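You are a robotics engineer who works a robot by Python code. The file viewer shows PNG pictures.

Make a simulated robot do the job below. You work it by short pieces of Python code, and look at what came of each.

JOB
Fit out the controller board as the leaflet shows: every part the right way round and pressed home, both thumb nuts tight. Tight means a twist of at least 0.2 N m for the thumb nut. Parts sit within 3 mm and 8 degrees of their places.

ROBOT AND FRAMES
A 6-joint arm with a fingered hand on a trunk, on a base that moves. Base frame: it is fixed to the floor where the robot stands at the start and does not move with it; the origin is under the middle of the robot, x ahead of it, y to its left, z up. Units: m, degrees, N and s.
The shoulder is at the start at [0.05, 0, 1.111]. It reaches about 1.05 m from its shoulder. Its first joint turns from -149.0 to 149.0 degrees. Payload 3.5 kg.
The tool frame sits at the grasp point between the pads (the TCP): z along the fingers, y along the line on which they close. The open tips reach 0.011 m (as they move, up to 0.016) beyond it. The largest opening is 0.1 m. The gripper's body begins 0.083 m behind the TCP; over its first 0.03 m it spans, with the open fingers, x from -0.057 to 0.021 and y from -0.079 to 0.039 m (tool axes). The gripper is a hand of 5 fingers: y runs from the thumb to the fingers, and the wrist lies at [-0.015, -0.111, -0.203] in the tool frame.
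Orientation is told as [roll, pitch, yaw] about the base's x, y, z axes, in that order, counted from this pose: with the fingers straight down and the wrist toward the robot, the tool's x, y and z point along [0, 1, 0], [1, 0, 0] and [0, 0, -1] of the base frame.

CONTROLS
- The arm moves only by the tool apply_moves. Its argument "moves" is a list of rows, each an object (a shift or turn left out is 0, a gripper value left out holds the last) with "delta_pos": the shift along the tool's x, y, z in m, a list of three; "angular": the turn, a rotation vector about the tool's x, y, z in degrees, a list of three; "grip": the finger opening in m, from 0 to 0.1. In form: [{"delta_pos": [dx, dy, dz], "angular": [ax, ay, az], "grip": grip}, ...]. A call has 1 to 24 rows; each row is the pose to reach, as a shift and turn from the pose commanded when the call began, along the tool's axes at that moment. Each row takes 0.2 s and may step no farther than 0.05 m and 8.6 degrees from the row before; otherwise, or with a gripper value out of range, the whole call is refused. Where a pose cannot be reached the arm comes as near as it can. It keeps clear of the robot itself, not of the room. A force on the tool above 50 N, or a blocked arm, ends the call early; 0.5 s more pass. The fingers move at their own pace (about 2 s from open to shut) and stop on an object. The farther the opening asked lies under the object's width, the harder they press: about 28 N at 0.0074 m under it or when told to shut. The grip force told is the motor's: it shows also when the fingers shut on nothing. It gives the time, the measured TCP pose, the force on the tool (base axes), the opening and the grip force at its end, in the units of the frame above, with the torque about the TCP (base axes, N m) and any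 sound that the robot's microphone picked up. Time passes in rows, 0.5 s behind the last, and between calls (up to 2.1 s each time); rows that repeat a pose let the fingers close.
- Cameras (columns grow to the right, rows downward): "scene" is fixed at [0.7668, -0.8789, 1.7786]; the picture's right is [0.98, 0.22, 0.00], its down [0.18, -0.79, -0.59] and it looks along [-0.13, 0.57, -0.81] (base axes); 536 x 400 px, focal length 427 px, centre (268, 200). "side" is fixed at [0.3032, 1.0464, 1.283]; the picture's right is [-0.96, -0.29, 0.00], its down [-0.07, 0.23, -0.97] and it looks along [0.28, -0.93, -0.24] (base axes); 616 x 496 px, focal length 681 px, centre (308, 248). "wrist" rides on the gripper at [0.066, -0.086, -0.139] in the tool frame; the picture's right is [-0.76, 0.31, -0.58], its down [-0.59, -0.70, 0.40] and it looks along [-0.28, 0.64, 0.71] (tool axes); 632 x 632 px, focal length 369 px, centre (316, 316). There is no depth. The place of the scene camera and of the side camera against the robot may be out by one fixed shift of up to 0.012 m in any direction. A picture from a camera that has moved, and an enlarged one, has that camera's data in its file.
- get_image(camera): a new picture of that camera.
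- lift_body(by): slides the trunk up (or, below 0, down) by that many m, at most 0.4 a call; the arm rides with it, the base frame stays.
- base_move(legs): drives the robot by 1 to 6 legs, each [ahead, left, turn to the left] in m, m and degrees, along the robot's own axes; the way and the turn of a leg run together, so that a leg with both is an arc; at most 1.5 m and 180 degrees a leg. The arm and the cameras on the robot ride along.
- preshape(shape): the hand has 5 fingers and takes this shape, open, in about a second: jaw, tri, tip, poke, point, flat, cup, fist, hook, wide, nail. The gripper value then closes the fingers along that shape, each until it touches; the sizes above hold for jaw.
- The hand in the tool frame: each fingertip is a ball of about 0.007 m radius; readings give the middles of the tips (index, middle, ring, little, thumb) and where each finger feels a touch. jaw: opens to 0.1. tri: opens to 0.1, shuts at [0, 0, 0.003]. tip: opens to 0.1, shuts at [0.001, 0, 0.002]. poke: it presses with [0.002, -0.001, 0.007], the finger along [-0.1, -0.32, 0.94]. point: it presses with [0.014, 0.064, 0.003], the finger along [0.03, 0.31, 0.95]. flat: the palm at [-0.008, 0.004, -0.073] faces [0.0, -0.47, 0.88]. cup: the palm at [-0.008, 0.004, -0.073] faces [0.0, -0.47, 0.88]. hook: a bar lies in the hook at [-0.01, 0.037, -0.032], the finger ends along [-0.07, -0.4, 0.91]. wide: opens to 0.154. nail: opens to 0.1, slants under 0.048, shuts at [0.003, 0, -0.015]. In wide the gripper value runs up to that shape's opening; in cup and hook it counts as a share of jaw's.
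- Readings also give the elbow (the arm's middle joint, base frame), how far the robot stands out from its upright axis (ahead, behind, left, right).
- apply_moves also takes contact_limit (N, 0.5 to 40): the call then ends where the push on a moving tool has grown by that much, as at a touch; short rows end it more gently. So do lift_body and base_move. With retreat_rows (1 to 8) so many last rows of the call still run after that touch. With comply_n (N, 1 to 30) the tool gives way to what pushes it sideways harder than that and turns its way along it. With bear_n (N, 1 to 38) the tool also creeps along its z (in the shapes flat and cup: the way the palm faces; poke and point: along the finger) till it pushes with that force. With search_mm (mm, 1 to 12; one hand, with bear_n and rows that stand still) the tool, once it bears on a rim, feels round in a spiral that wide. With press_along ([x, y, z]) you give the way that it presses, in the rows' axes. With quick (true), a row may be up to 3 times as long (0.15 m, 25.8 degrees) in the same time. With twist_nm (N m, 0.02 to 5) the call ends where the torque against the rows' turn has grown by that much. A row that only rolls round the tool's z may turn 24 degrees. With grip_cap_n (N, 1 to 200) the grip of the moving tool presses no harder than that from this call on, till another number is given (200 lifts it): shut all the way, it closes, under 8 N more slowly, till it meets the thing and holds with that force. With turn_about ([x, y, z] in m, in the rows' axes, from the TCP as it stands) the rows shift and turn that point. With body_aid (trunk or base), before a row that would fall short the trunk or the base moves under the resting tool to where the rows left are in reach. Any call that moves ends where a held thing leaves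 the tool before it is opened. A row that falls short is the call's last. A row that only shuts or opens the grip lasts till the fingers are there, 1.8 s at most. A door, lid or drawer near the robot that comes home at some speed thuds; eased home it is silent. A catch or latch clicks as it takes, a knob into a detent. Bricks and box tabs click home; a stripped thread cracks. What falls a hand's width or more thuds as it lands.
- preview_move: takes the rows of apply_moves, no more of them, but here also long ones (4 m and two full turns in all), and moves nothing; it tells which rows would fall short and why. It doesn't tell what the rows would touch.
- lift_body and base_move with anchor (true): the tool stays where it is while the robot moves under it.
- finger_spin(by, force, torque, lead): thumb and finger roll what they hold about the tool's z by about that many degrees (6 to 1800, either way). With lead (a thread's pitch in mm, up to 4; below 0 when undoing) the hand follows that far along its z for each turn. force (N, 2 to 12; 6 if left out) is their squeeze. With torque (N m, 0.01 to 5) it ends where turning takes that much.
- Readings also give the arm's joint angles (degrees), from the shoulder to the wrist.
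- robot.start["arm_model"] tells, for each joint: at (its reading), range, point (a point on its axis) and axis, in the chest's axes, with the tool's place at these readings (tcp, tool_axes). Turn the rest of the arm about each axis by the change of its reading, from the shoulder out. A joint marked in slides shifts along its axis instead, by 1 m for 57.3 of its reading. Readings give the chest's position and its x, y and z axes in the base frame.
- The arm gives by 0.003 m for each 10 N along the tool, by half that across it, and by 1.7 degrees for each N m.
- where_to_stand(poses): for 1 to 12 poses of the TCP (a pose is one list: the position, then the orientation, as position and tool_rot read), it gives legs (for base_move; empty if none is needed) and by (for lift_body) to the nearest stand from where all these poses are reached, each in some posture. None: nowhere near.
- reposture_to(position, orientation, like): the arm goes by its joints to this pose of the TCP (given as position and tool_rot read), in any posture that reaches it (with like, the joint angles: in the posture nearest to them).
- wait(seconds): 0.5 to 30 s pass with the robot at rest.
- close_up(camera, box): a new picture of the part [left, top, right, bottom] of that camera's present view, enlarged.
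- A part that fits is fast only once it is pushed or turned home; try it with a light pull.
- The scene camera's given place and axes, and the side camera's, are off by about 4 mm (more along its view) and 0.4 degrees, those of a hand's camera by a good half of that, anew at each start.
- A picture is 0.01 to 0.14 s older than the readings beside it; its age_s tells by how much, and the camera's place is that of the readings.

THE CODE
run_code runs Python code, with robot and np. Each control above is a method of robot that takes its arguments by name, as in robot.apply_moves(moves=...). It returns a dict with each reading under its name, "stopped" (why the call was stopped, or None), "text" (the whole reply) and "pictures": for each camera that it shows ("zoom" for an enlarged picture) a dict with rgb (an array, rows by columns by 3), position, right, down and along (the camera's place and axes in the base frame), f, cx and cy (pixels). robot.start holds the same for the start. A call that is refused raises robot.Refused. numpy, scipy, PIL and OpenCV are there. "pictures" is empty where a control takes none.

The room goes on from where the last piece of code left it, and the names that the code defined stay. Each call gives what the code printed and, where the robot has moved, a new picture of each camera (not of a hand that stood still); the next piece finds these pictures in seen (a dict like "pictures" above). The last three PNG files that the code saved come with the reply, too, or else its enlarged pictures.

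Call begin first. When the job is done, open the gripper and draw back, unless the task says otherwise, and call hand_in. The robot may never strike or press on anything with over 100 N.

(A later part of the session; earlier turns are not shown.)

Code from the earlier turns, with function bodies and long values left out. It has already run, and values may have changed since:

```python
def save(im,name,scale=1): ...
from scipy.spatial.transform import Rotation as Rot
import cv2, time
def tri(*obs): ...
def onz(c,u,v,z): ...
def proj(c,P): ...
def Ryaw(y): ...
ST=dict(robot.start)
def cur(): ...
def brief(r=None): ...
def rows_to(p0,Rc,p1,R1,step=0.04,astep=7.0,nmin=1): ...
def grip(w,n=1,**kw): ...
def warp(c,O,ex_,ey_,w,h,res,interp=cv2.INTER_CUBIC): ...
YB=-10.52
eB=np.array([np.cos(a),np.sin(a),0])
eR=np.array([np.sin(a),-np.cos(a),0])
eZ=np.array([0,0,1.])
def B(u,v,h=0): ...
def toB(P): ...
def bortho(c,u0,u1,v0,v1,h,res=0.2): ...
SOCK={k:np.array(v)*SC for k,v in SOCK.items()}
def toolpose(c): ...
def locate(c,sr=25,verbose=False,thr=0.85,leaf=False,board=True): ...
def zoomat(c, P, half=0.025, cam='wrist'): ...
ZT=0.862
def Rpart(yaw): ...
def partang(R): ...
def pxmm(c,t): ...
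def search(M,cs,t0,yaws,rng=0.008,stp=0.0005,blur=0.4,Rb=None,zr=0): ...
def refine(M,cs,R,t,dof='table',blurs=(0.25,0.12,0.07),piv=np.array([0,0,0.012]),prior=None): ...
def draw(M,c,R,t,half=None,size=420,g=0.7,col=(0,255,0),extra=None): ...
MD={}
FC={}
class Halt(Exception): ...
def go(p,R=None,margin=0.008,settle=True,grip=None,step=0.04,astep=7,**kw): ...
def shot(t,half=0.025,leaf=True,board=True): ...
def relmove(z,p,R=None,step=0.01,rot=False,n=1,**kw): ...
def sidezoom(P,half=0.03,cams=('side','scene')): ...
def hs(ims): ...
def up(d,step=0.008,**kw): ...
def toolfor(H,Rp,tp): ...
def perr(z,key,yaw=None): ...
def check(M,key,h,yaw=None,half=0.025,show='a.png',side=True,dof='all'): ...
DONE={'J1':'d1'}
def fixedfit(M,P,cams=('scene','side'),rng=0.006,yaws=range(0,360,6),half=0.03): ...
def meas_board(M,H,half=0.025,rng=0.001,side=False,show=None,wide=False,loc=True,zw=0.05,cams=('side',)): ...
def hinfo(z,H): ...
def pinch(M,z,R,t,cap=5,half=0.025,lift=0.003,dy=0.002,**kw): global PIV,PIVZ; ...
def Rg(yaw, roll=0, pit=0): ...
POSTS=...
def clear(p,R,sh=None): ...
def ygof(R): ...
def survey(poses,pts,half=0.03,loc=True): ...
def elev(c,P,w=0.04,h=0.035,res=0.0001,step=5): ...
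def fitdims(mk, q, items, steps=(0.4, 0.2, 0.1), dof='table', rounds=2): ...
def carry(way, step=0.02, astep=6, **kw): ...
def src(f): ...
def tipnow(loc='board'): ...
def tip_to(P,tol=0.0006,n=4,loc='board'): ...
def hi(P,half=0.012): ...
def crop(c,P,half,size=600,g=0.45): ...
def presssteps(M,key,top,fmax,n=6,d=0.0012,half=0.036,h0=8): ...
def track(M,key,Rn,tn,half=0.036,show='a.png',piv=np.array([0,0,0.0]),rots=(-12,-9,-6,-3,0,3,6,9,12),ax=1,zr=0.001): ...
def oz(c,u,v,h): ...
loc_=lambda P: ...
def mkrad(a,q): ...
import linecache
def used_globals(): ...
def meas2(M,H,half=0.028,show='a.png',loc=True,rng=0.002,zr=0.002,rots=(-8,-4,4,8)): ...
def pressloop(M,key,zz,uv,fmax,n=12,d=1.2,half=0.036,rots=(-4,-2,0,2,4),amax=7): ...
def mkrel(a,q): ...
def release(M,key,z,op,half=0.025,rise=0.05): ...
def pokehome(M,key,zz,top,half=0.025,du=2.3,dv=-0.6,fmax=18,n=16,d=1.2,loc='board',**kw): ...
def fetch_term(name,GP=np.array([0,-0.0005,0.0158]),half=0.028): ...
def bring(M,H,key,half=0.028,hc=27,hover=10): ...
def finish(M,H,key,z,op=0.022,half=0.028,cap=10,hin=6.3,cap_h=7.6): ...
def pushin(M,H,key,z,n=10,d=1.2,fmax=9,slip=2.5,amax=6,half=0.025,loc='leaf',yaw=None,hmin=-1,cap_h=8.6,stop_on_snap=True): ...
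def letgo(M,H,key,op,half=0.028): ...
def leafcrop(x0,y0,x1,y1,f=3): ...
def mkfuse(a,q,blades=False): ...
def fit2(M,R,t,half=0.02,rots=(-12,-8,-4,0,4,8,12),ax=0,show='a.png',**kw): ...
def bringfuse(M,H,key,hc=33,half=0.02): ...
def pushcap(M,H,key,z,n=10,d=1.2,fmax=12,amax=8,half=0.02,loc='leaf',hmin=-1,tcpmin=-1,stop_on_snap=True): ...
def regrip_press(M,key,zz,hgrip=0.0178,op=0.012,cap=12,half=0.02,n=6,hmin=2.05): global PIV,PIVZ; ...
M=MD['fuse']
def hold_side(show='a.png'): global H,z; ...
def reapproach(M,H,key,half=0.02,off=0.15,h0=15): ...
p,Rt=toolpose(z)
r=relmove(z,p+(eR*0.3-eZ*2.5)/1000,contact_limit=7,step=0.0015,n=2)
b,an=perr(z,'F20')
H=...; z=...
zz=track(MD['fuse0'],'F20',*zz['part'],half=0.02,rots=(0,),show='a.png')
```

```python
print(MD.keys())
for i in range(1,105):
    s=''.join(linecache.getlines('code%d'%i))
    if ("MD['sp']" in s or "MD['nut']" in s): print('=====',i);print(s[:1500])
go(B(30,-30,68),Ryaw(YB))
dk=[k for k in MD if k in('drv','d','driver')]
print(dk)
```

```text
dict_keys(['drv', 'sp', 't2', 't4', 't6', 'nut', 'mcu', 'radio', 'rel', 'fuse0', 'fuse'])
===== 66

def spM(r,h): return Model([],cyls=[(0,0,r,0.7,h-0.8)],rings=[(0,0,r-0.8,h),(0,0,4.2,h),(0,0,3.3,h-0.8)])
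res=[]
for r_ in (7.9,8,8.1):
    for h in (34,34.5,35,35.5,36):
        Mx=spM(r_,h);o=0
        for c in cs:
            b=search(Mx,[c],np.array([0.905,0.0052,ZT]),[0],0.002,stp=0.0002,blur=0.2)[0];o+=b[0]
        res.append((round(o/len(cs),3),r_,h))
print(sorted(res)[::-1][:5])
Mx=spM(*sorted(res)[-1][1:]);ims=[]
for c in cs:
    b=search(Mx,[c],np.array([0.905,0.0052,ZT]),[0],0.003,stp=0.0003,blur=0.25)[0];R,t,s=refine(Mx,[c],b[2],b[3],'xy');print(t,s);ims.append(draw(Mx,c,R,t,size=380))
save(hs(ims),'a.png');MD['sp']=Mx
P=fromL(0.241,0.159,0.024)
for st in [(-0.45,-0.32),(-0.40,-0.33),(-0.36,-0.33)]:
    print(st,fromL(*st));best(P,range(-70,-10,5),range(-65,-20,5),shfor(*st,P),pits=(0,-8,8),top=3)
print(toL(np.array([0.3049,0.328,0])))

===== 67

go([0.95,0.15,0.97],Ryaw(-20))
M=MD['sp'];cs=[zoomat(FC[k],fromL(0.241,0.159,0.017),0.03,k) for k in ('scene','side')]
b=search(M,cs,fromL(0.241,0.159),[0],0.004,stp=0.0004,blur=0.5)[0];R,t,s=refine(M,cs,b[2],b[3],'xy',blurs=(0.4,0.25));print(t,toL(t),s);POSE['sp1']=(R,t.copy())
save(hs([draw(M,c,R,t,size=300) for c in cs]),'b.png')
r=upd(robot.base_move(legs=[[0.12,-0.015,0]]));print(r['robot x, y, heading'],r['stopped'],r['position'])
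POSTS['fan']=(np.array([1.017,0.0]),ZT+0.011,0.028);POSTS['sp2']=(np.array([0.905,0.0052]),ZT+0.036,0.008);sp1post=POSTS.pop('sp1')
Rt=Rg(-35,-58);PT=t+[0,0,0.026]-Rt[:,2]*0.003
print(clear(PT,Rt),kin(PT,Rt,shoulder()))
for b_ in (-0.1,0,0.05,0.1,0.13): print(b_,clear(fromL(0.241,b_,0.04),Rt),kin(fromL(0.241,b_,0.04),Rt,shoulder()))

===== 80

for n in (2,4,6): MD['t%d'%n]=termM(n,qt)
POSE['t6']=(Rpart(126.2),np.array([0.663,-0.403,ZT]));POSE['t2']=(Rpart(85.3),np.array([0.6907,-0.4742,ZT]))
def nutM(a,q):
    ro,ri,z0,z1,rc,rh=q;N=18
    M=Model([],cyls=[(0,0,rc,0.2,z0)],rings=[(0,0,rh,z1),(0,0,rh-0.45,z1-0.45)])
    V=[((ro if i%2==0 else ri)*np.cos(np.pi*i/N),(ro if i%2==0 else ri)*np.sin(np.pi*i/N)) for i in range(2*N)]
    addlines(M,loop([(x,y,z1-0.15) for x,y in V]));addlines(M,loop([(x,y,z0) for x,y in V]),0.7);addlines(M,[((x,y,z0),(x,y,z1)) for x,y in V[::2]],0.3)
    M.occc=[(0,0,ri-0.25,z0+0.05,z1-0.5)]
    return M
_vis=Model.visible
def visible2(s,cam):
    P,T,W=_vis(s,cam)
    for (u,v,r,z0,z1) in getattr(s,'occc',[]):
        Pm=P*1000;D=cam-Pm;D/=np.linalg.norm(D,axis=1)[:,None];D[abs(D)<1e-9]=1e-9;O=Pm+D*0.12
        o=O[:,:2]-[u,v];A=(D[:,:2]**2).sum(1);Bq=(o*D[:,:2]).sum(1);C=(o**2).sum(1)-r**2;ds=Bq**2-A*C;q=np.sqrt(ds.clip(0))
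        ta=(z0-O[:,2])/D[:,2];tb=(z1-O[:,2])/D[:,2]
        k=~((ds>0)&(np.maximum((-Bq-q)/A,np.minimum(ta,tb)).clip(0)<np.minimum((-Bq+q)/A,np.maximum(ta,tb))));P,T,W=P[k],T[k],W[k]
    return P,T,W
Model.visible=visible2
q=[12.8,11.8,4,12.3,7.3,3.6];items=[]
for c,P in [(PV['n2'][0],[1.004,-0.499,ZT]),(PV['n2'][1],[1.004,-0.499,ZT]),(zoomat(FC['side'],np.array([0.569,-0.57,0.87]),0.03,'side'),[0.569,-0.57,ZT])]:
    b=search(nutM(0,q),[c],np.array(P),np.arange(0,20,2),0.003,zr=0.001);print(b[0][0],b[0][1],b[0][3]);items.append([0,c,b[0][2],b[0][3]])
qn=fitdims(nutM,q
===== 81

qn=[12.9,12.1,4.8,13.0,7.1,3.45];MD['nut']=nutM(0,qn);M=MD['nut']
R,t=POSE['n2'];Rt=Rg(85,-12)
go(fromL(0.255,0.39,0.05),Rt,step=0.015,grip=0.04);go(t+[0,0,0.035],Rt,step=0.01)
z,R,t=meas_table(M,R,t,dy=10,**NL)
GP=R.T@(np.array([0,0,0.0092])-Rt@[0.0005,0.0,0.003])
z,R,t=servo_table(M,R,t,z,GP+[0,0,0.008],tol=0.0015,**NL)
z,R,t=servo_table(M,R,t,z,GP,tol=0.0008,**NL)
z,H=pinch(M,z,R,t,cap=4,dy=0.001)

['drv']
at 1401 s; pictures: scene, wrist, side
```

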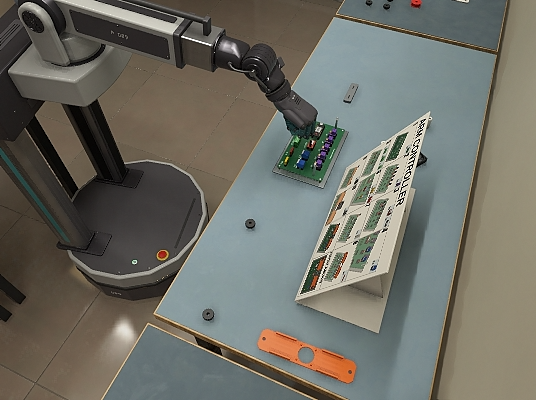

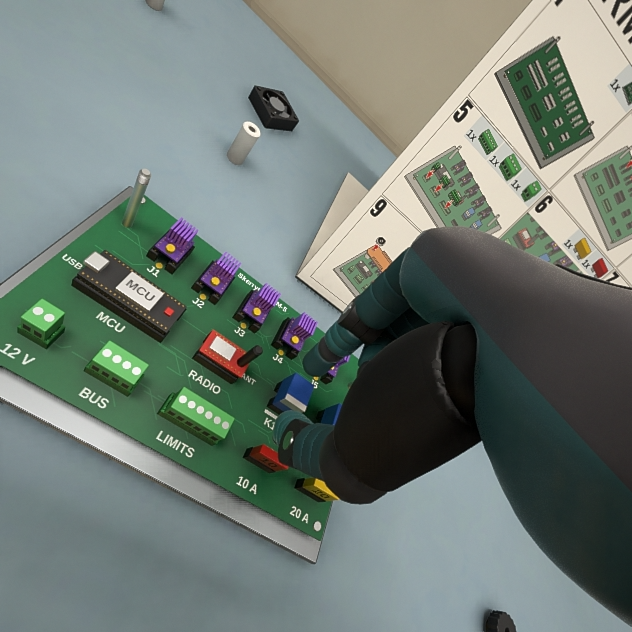

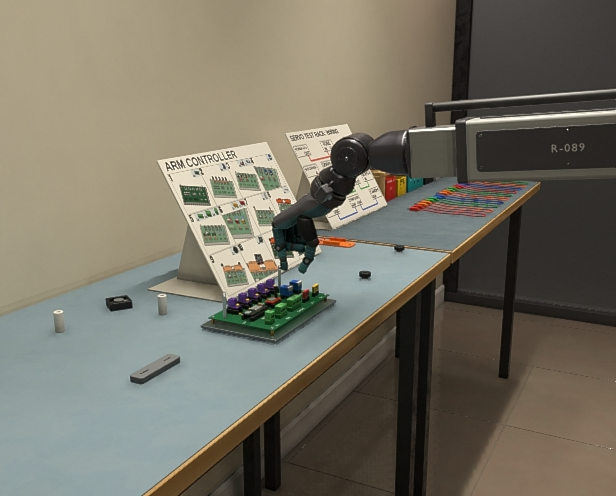

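```python
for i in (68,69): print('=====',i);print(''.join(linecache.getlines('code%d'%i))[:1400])
ims=[];PV={}
c=locate(robot.get_image(camera='wrist')['pictures']['wrist'],leaf=True,thr=0.8)
PV['S1']=[zoomat(c,B(-94,38,40),0.016)]
for k in ('J1','J2','J3'):
    zq=check(MD['drv'],k,2.35,show=None,side=False);ims.append(draw(MD['drv'],zq,*zq['part'],size=300,half=20))
go(B(115,5,72),Ryaw(YB))
for k in ('J4','J5'):
    zq=check(MD['drv'],k,2.35,show=None,side=False);ims.append(draw(MD['drv'],zq,*zq['part'],size=300,half=20))
save(hs(ims),'a.png')
survey([(B(135,25,75),Ryaw(YB)),(B(110,60,75),Ryaw(45))],{'S2':B(94,38,28),'S1':B(-94,38,28)},half=0.016)
survey([(B(-50,50,80),Ryaw(30)),(B(-60,15,78),Ryaw(-25))],{'S2':B(94,38,28),'S1':B(-94,38,28)},half=0.016)
for k in ('S1','S2'): PV[k].append(zoomat(FC['side'],B(*SOCK[k],40),0.02,'side'))
print({k:len(v) for k,v in PV.items()})
def studdraw(c,k,uv=None,size=330):
    uv=SOCK[k] if uv is None else uv;P=B(*uv,42);im=crop(c,P,10,size,0.9);s=size/2/(10*pxmm(c,P));u0=proj(c,P)
    for h,r in ((47,2.5),(40,3)):
        for a in np.arange(0,360,15):
            q=(proj(c,B(uv[0]+r*np.cos(np.radians(a)),uv[1]+r*np.sin(np.radians(a)),h))-u0)*s+size/2
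            cv2.circle(im,(int(q[0]),int(q[1])),1,(255,0,0),-1)
    return im
save(hs([studdraw(c,'S1') for c in PV['S1']]),'b.png');save(hs([studdraw(c,'S2') for c in PV['S2']]),'c.png')
```

```text
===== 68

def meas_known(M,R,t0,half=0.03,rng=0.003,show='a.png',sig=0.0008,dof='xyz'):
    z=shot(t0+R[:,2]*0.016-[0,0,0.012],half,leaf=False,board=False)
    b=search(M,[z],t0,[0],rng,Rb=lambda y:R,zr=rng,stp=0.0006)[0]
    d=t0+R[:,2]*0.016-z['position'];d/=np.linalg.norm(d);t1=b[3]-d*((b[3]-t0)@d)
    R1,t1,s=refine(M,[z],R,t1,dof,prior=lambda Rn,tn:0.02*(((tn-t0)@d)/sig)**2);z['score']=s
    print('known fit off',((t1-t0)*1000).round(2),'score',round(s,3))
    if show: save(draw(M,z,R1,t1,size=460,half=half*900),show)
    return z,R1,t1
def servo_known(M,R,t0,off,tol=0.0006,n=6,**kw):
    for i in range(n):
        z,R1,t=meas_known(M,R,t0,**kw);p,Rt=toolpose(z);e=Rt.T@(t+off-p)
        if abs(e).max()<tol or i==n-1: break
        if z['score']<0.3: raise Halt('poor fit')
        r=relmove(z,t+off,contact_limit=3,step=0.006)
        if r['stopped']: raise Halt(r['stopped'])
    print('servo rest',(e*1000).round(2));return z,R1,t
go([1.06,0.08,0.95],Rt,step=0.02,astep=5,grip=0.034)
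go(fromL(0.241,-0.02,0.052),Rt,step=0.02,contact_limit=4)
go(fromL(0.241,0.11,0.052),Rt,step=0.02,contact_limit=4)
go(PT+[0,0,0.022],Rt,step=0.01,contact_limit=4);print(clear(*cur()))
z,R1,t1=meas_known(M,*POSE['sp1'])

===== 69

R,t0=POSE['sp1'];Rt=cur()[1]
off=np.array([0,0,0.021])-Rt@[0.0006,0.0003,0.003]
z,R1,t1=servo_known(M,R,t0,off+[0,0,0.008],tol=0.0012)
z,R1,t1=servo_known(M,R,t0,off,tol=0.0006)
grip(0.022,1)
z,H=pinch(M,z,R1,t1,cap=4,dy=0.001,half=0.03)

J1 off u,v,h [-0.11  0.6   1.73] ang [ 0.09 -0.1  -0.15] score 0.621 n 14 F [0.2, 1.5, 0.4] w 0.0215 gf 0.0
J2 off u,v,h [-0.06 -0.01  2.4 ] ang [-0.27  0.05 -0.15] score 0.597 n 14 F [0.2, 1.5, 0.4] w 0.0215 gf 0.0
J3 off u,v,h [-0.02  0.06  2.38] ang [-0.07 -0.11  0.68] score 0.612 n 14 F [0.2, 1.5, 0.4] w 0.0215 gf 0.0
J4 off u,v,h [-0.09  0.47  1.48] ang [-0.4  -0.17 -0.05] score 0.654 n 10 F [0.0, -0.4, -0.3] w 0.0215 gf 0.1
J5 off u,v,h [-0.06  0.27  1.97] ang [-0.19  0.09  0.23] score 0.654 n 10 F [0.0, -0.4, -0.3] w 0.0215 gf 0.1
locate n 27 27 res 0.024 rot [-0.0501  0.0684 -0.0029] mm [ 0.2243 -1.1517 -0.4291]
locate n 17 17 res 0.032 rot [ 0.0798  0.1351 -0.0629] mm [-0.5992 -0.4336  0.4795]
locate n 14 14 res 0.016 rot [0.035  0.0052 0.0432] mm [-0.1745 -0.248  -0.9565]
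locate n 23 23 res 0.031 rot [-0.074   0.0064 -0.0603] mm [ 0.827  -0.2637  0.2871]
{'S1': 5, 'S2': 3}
at 1410 s; pictures: scene, wrist, side, a.png, b.png, c.png
```

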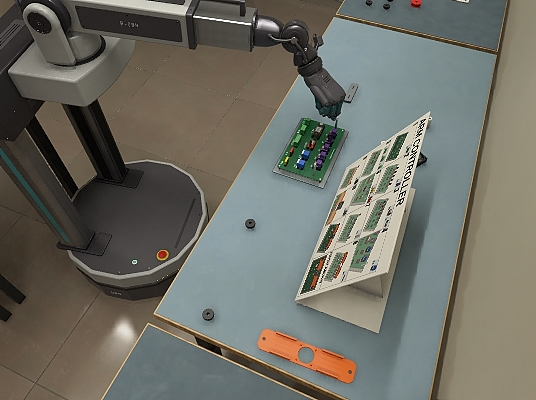

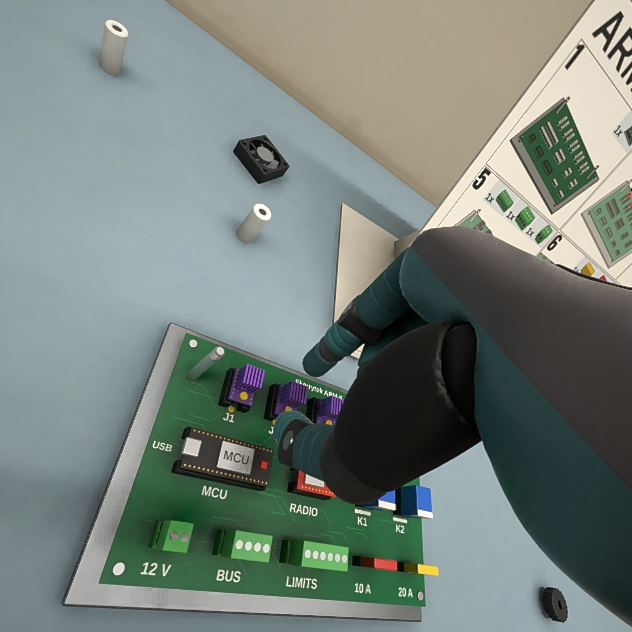

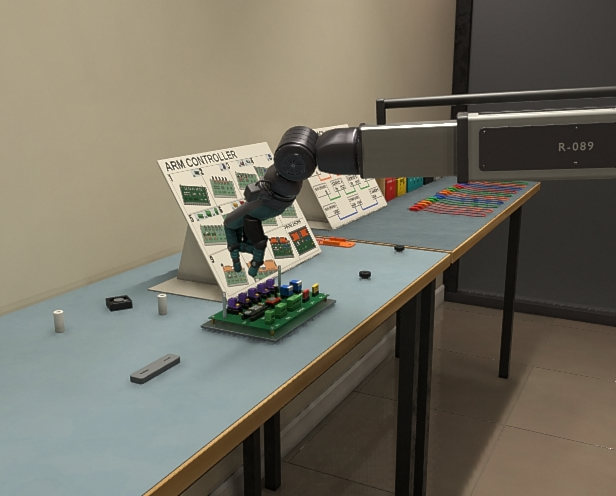

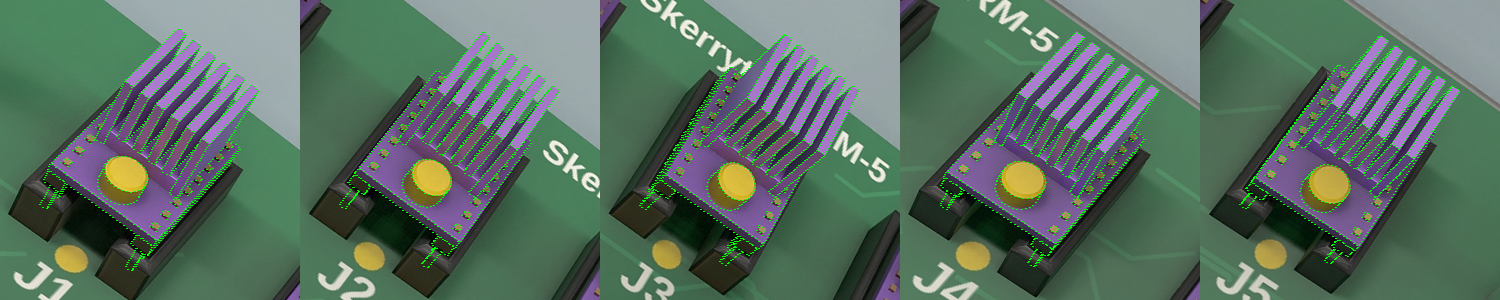

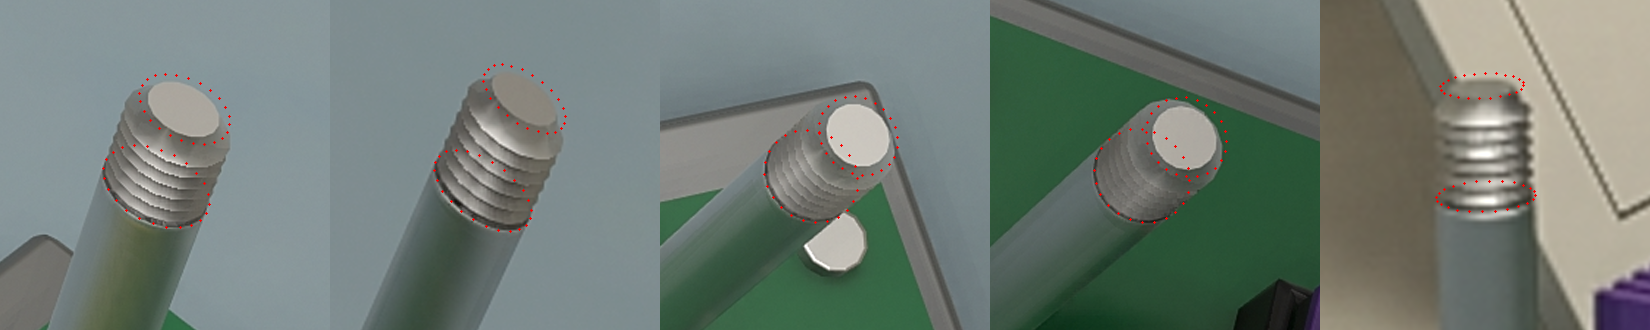

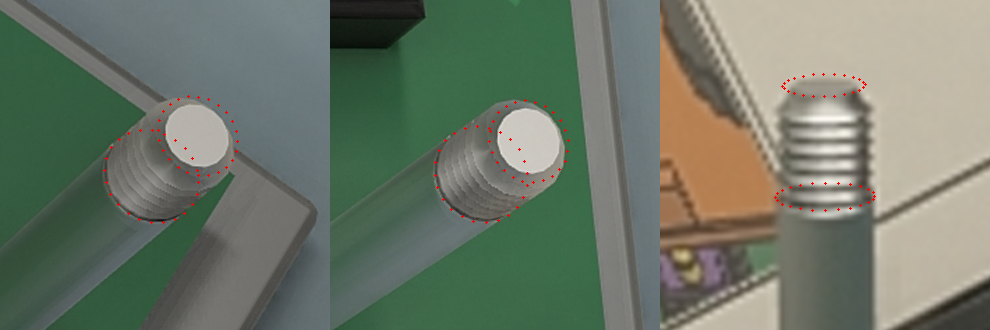

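```python
M=MD['sp'];print(M.cyls,M.rings)
R,t=Rpart(YB),np.array([0.905,0.0052,ZT]);POSTS.pop('sp2',None)
go(t+[-0.02,0,0.09],Ryaw(YB),grip=0.03)
GPs=np.array([0.0008,-0.0008,0.029])
def meas_sp(M,R,t,half=0.03,rng=0.004,show='a.png',**kw):
    z=shot(t+[0,0,0.006],half,**kw);b=search(M,[z],t,[0],rng,Rb=lambda y:R)[0]
    R,t1,s=refine(M,[z],R,b[3],'xy');z['score']=s
    if show: save(draw(M,z,R,t1,size=460,half=half*900),show)
    return z,t1
def servo_sp(M,R,t,GP,tol=0.0006,n=5,**kw):
    for i in range(n):
        z,t=meas_sp(M,R,t,**kw);p,Rt=toolpose(z);e=t+R@GP-p
        if abs(e).max()<tol or i==n-1: break
        if z['score']<0.3: raise Halt('poor fit')
        r=relmove(z,p+e,contact_limit=3)
        if r['stopped']: raise Halt(r['stopped'])
    print('servo rest',(e*1000).round(2),t,round(z['score'],2),z['n']);return z,t
go(t+R@GPs+[0,0,0.03],Ryaw(YB));grip(0.03,2)
z,t=servo_sp(M,R,t,GPs+[0,0,0.018],tol=0.0012,n=3)
z,t=servo_sp(M,R,t,GPs)
print(ST['fingertips'],ST.get('touch'))
```

```text
[(0, 0, 8, 0.7, 34.7)] [(0, 0, 7.2, 35.5), (0, 0, 4.2, 35.5), (0, 0, 3.3, 34.7)]
locate: few 1
locate: few 1
servo rest [ 1.1   0.26 -0.3 ] [0.9034 0.0059 0.862 ] 0.5 1
locate: few 1
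locate: few 1
locate: few 1
locate: few 1
locate: few 1
servo rest [ 0.57 -0.28 -0.46] [0.9036 0.0058 0.862 ] 0.53 1
[[0.0004, 0.022, 0.0037], [-0.0086, -0.0127, -0.0317], [-0.0241, -0.0158, -0.0406], [-0.0331, -0.0156, -0.0492], [-0.0005, -0.023, 0.003]] None
at 1417 s; pictures: scene, wrist, side, a.png
```

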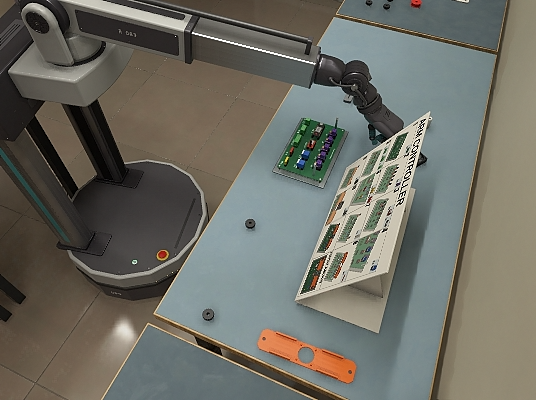

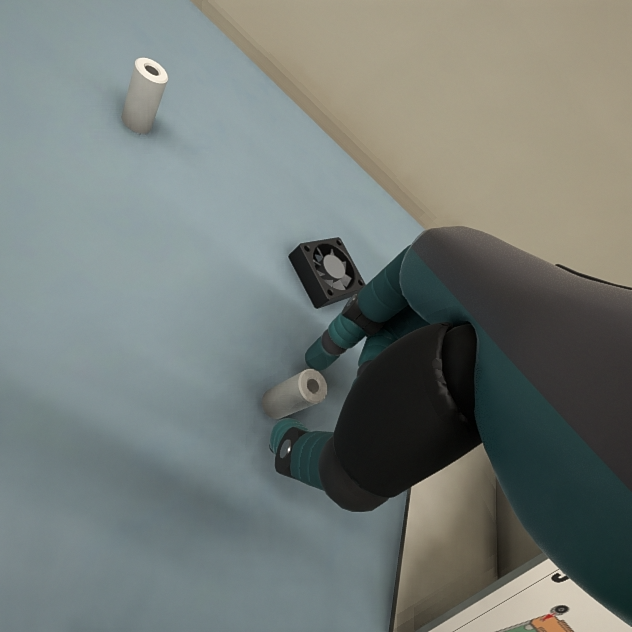

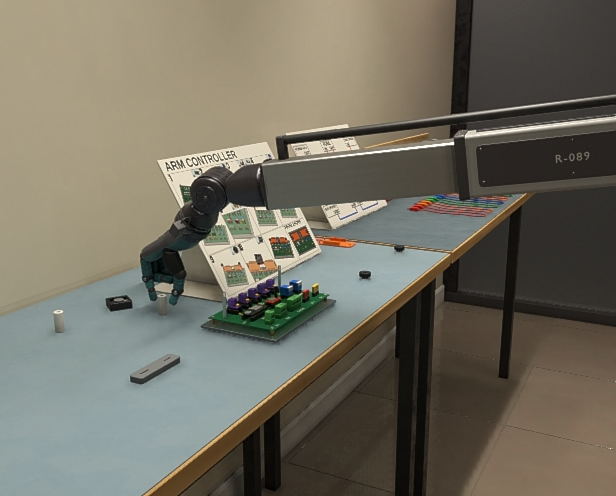

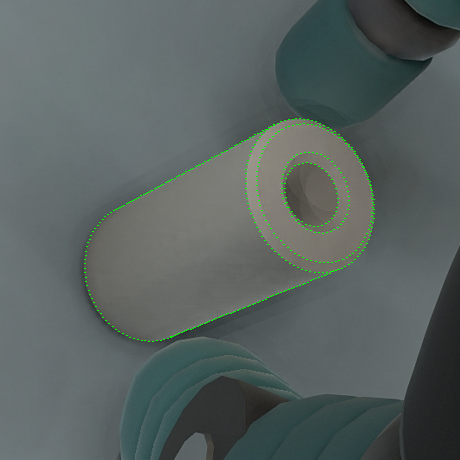

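```python
import inspect,linecache
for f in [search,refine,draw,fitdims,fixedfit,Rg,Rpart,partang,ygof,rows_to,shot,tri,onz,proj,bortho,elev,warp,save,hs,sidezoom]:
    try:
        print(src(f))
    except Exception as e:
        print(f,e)
c=robot.get_image(camera='wrist')['pictures']['wrist']
save(c['rgb'],'a.png')
brief()
```

```text
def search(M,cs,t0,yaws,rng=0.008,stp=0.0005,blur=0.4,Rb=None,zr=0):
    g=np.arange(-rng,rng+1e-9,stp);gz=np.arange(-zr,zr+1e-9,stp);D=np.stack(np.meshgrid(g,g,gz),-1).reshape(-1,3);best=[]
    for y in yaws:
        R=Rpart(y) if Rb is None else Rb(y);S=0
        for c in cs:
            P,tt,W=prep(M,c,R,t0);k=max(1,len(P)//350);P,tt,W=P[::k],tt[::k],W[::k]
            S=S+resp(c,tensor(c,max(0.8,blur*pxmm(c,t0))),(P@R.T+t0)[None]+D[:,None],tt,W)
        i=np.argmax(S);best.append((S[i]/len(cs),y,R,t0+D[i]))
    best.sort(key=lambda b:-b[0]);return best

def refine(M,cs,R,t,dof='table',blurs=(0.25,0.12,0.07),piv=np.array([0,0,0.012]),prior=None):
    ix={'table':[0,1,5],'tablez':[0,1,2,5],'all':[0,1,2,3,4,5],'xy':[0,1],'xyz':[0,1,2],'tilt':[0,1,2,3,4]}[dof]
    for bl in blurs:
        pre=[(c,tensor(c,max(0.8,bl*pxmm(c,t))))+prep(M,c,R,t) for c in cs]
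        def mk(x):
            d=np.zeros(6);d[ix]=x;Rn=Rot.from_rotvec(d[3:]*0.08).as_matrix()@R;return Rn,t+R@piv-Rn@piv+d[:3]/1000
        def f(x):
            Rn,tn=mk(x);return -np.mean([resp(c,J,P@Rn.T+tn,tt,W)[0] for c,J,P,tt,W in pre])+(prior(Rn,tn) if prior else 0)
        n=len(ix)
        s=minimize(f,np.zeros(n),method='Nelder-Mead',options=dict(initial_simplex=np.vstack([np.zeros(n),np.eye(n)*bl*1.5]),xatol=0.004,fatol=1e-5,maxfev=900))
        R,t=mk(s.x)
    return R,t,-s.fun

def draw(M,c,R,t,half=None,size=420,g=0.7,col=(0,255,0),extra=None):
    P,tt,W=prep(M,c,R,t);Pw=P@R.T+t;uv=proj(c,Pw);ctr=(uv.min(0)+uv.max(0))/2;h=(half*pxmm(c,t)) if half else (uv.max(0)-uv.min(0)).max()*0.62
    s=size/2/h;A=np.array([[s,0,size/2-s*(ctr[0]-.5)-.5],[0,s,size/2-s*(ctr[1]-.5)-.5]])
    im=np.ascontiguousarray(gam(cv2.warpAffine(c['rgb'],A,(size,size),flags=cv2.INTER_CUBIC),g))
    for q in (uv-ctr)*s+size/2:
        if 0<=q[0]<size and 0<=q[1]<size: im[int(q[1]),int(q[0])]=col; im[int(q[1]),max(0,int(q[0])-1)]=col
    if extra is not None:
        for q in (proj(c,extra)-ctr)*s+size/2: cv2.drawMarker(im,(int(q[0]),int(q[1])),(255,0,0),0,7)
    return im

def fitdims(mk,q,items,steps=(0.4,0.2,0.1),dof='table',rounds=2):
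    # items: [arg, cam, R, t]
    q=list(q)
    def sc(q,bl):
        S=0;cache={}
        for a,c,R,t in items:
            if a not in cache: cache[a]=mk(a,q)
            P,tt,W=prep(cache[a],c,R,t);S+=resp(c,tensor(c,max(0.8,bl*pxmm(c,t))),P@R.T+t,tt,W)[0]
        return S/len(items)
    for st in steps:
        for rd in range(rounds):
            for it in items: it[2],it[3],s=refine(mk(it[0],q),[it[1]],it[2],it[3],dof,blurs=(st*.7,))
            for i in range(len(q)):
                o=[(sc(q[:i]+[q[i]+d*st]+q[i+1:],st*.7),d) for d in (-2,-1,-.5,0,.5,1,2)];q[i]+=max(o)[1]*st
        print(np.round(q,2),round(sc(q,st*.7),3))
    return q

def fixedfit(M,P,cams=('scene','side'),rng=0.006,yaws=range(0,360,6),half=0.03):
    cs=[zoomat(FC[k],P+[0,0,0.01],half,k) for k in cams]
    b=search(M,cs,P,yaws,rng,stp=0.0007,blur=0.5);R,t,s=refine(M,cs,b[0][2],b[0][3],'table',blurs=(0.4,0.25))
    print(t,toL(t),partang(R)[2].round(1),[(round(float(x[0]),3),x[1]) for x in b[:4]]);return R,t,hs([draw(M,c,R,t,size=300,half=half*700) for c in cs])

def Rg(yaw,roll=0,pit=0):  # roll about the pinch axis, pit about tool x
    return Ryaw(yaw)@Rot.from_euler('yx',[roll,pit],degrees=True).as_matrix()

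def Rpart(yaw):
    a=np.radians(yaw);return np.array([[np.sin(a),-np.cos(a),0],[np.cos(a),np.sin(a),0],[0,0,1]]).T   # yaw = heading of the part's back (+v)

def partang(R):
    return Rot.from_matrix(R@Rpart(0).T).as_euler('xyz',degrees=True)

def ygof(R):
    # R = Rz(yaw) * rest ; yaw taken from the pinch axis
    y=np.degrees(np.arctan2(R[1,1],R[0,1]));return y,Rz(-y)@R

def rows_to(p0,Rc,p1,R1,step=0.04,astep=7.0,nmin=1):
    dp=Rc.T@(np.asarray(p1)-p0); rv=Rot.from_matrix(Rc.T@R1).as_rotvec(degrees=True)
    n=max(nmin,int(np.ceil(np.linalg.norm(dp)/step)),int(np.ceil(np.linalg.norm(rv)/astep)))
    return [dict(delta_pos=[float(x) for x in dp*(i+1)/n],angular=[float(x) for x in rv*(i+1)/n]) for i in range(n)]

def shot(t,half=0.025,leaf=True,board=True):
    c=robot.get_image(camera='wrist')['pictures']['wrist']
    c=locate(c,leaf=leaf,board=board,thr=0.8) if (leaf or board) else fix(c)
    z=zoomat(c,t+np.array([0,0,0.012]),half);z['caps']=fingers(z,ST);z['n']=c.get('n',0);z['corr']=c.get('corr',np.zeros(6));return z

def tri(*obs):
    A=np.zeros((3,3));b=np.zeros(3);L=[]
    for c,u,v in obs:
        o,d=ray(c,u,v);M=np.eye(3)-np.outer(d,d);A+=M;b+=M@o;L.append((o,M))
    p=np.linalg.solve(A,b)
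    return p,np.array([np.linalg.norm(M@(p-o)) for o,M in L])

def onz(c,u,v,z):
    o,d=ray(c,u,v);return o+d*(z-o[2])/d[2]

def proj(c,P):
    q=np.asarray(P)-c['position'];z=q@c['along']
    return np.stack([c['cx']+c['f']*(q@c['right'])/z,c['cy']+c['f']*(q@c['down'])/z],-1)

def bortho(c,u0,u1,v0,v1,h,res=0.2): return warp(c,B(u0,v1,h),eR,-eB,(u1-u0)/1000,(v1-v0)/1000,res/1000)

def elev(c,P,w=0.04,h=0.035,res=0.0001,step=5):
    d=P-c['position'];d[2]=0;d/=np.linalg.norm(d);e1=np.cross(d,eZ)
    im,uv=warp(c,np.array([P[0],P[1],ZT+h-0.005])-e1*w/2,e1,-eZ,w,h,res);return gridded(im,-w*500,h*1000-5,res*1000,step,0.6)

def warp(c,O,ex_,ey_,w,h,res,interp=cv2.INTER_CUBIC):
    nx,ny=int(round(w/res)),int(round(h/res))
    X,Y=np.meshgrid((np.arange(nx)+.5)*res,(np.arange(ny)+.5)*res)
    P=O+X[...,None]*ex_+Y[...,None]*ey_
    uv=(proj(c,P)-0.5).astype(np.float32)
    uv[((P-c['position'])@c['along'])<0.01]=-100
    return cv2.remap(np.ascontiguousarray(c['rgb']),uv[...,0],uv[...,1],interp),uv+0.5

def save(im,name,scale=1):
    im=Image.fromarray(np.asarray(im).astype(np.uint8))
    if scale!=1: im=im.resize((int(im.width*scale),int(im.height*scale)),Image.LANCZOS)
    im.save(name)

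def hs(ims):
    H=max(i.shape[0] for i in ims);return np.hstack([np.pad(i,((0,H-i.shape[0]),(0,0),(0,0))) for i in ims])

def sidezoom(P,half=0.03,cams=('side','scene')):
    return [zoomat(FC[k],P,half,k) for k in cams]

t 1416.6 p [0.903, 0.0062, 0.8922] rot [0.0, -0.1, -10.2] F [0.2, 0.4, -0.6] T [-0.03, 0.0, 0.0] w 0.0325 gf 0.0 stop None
at 1417 s; pictures: a.png
```

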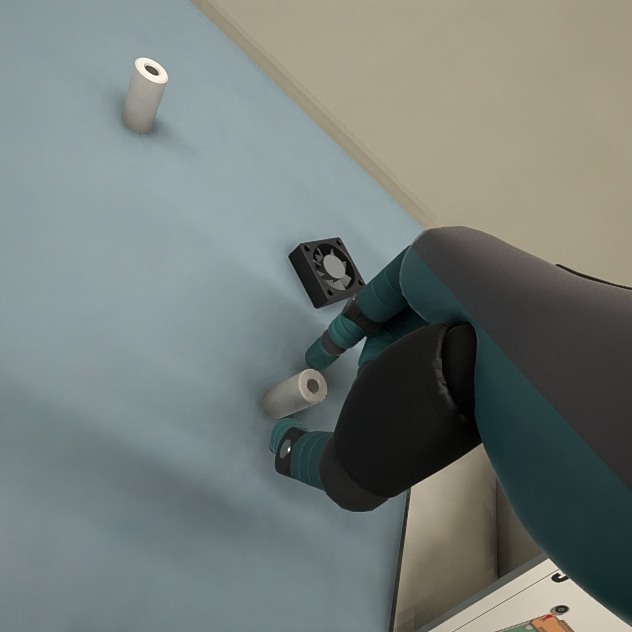

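```python
z,H=pinch(M,z,R,t,cap=4,dy=0.001,half=0.03,side=True)
brief()
```

```text
hold [ 0.38  1.71 29.79] ang [ -0.29   0.73 -13.55] score 0.391 w 0.0138 gf 4.2 touch [[0.001, 0.0103, 0.003], [0.0001, -0.0048, 0.0026]]
t 1419.2 p [0.9022, 0.0065, 0.8947] rot [0.0, -0.1, -10.2] F [-0.4, -0.4, 0.1] T [-0.01, -0.01, 0.01] w 0.0138 gf 4.2 stop None
at 1419 s; pictures: scene, wrist, side, a.png
```

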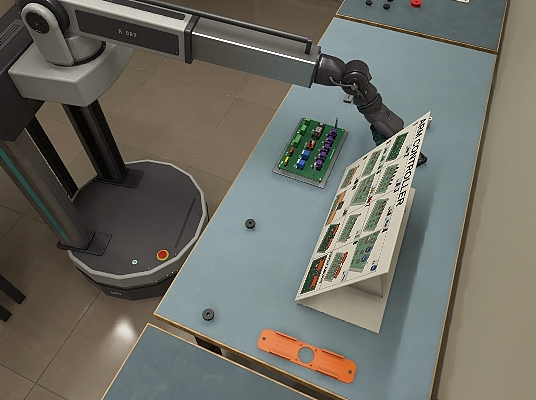

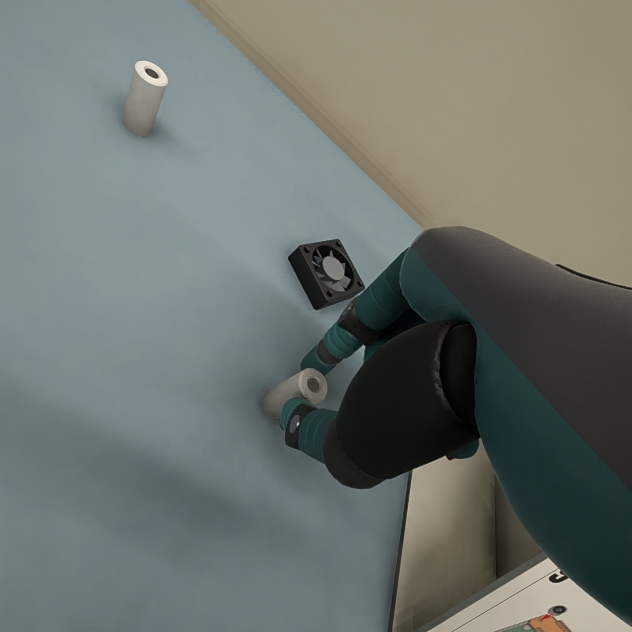

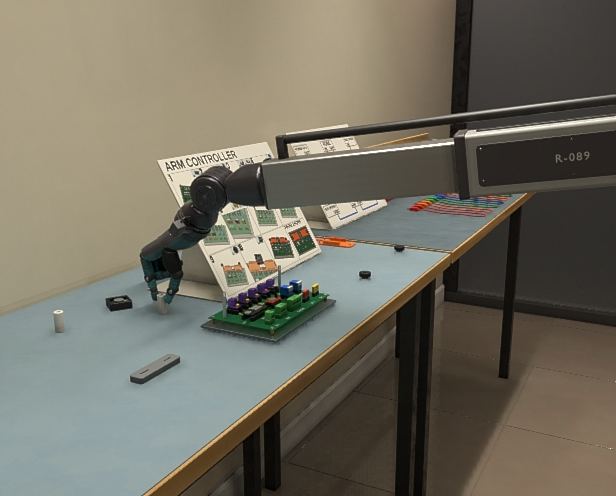

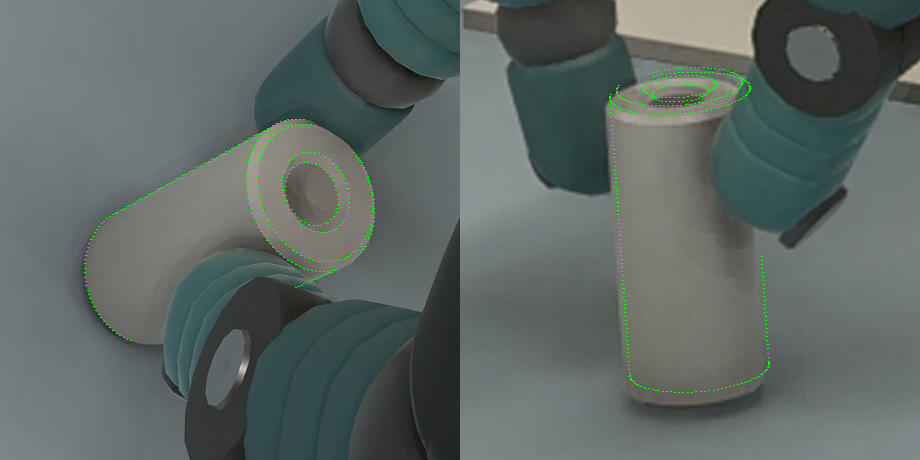

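```python
up(0.024,0.006);print(ST['width'],ST['grasp_force'])
p,Rt=cur();go([p[0],p[1],0.974],step=0.01)
S2post=POSTS.pop('S2')
Rp=z['part'][0]
tp=B(94,38,60);pt=tp-Rt@H[1]
print(pt,clear(pt,Rt),clear(pt-[0,0,0.06],Rt))
carry([(pt,None)],step=0.012)
z,H=meas2(M,H,half=0.035,loc=True);perr(z,'S2');hinfo(z,H)
```

```text
0.0138 4.4
[ 0.7285 -0.1412  0.972 ] {'leaf': 0.0948, 'il': 22, 'wall': 0.3662, 'iw': 15, 'table': 0.115, 'post': (0.0941, 'ant', 23)} {'leaf': 0.0648, 'il': 22, 'wall': 0.3662, 'iw': 15, 'table': 0.055, 'post': (0.0739, 'ant', 12)}
S2 off u,v,h [-2.   -1.14 59.02] ang [-1.64 -0.15  7.47] score 0.498 n 10 F [0.2, -0.5, 0.7] w 0.014 gf 4.1
hold [ 0.52  1.4  29.64] ang [-0.04  1.65 -3.05] score 0.498 w 0.014 gf 4.1 touch [[0.0014, 0.0098, 0.0032], [-0.0006, -0.0049, 0.0034]]
at 1427 s; pictures: scene, wrist, side, a.png
```

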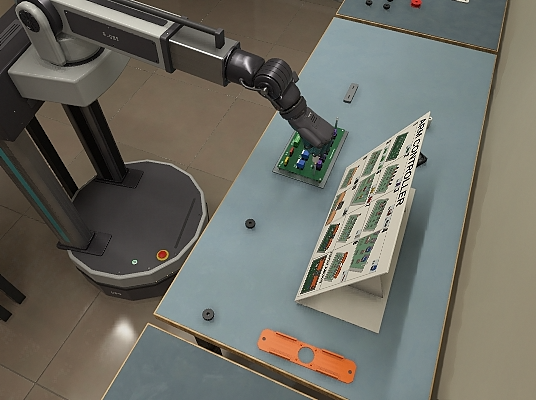

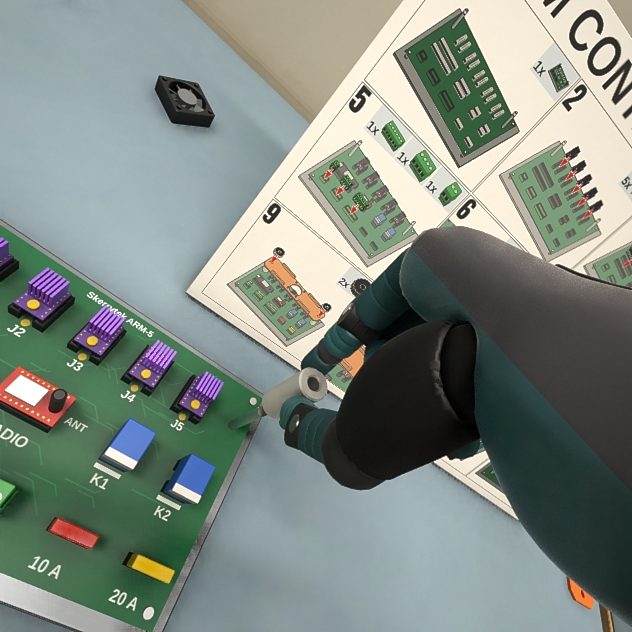

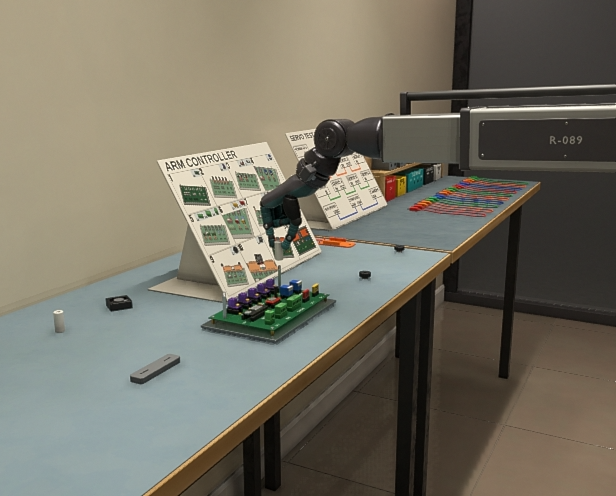

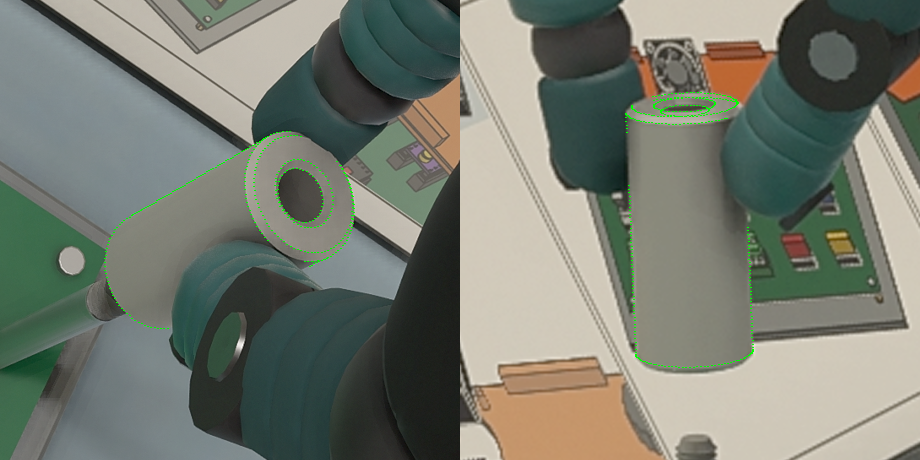

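```python
def rerr(z,key):
    Rn,tn=z['part'];b=toB(tn);b[:2]-=SOCK[key];ax=Rn[:,2];tl=np.degrees([ax@eR,ax@eB])
    print(key,'off',b.round(2),'tilt(u,v)',tl.round(2),'score',round(z['score'],3),'n',z['n'],'F',ST.get('mean force',ST['wrist_force']),'w',ST['width'],'gf',ST['grasp_force']);return b,tl
def align_round(M,H,key,h,tol=0.35,atol=0.7,n=6,half=0.035,side=True,lim=3,**kw):
    for i in range(n):
        z,H=meas_board(M,H,half=half,side=side,loc='leaf',zw=0.003,rng=0.001,wide=(i==0),show='a.png',**kw);b,tl=rerr(z,key)
        if z['n']<4: raise Halt('not localised')
        if abs(b[:2]).max()<tol and abs(b[2]-h)<0.8 and abs(tl).max()<atol: break
        if i==n-1: print('not converged');break
        rot=abs(tl).max()>atol;Rp=z['part'][0]
        if rot: Rp=Rot.align_vectors([eZ],[Rp[:,2]])[0].as_matrix()@Rp
        p,Rt=toolfor(H,Rp,B(*SOCK[key],h));r=relmove(z,p,Rt,rot=rot,contact_limit=lim)
        if r['stopped']: z,H=meas_board(M,H,half=half,side=side,loc='leaf',zw=0.003,wide=True,show='a.png');rerr(z,key);break
    return z,H
z,H=align_round(M,H,'S2',52,tol=0.6)
z,H=align_round(M,H,'S2',49,tol=0.4)
```

```text
S2 off [-1.71 -0.79 58.15] tilt(u,v) [-0.13  1.94] score 0.484 n 31 F [0.03, 0.03, -0.27] w 0.014 gf 4.1
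S2 off [ 0.9  -0.3  52.27] tilt(u,v) [-0.04 -0.03] score 0.498 n 32 F [1.1, 0.6, 0.5] w 0.014 gf 4.2
S2 off [-0.04 -0.38 52.23] tilt(u,v) [-0.19 -0.21] score 0.528 n 32 F [0.4, -0.1, -0.3] w 0.014 gf 3.7
S2 off [-0.06 -0.37 52.2 ] tilt(u,v) [-0.12 -0.21] score 0.514 n 32 F [0.4, -0.1, -0.3] w 0.014 gf 3.7
S2 off [ 0.    0.53 49.07] tilt(u,v) [-0.11 -0.25] score 0.53 n 30 F [-0.1, 0.6, 0.6] w 0.014 gf 4.6
S2 off [ 0.03  0.57 48.94] tilt(u,v) [-0.04 -0.2 ] score 0.526 n 30 F [-0.9, -0.2, 0.7] w 0.014 gf 3.8
S2 off [ 0.18 -1.07 48.82] tilt(u,v) [ 0.08 -2.36] score 0.529 n 31 F [1.0, -0.6, -0.3] w 0.0116 gf 4.3
S2 off [ 0.33 -0.15 49.93] tilt(u,v) [-0.17 -0.05] score 0.505 n 29 F [-0.6, 0.3, 0.3] w 0.0117 gf 4.1
S2 off [-0.42  0.19 48.39] tilt(u,v) [-0.12  0.16] score 0.529 n 29 F [-0.3, 0.4, 0.1] w 0.0117 gf 3.7
not converged
at 1432 s; pictures: scene, wrist, side, a.png
```

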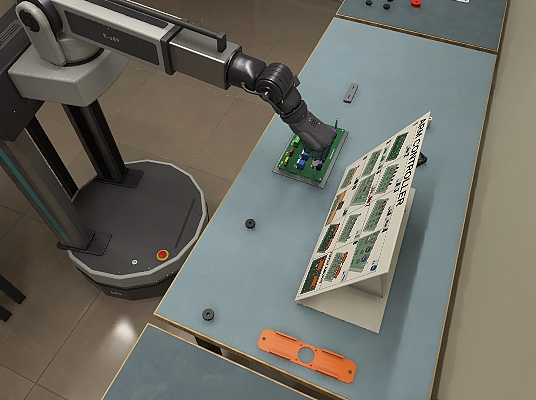

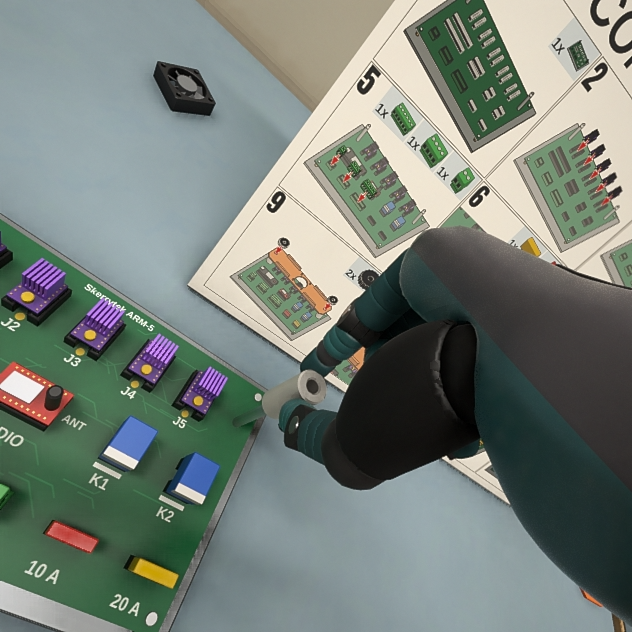

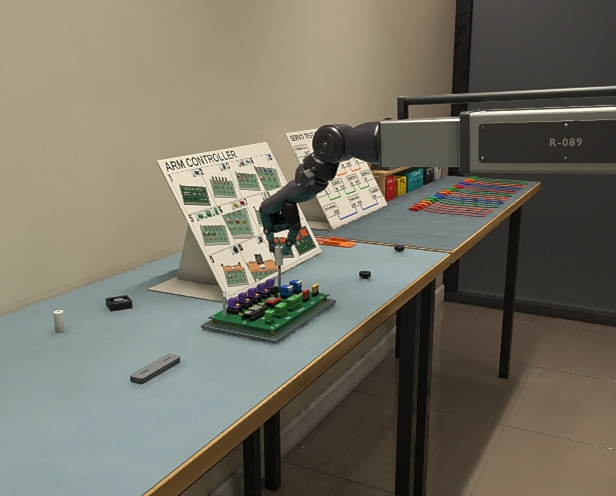

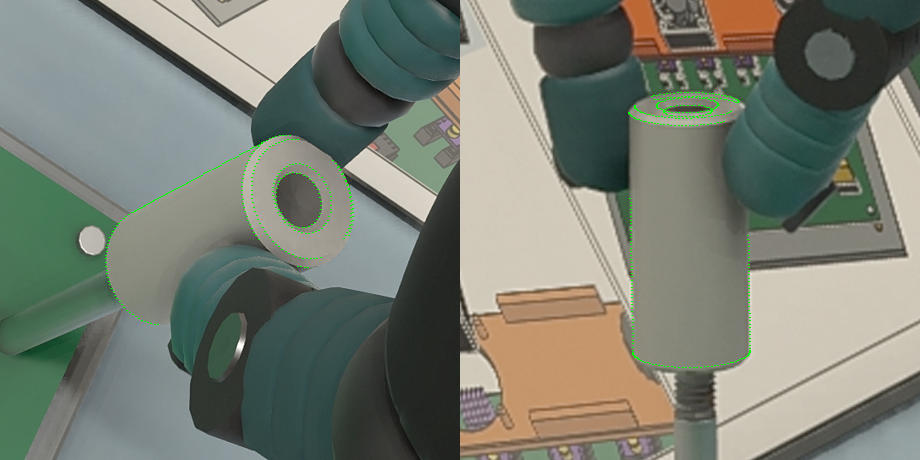

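```python
p,Rt=toolpose(z);b,tl=rerr(z,'S2')
r=relmove(z,p-(eR*b[0]*.7+eB*b[1]*.7)/1000-eZ*0.007,step=0.0015,contact_limit=3,n=2)
z,H=meas_board(M,H,half=0.035,side=True,loc='leaf',zw=0.003,wide=True,show='a.png');b,tl=rerr(z,'S2');hinfo(z,H)
```

```text
S2 off [-0.42  0.19 48.39] tilt(u,v) [-0.12  0.16] score 0.529 n 29 F [-0.3, 0.4, 0.1] w 0.0117 gf 3.7
S2 off [-0.15  0.41 40.96] tilt(u,v) [-0.83  0.69] score 0.518 n 26 F [0.16, 0.03, -0.44] w 0.0117 gf 4.0
hold [ 0.05  1.02 29.79] ang [-0.51  0.95 11.78] score 0.518 w 0.0117 gf 4.0 touch [[0.0004, 0.0087, 0.0029], [-0.0005, -0.0062, 0.0033]]
at 1434 s; pictures: scene, wrist, side, a.png
```

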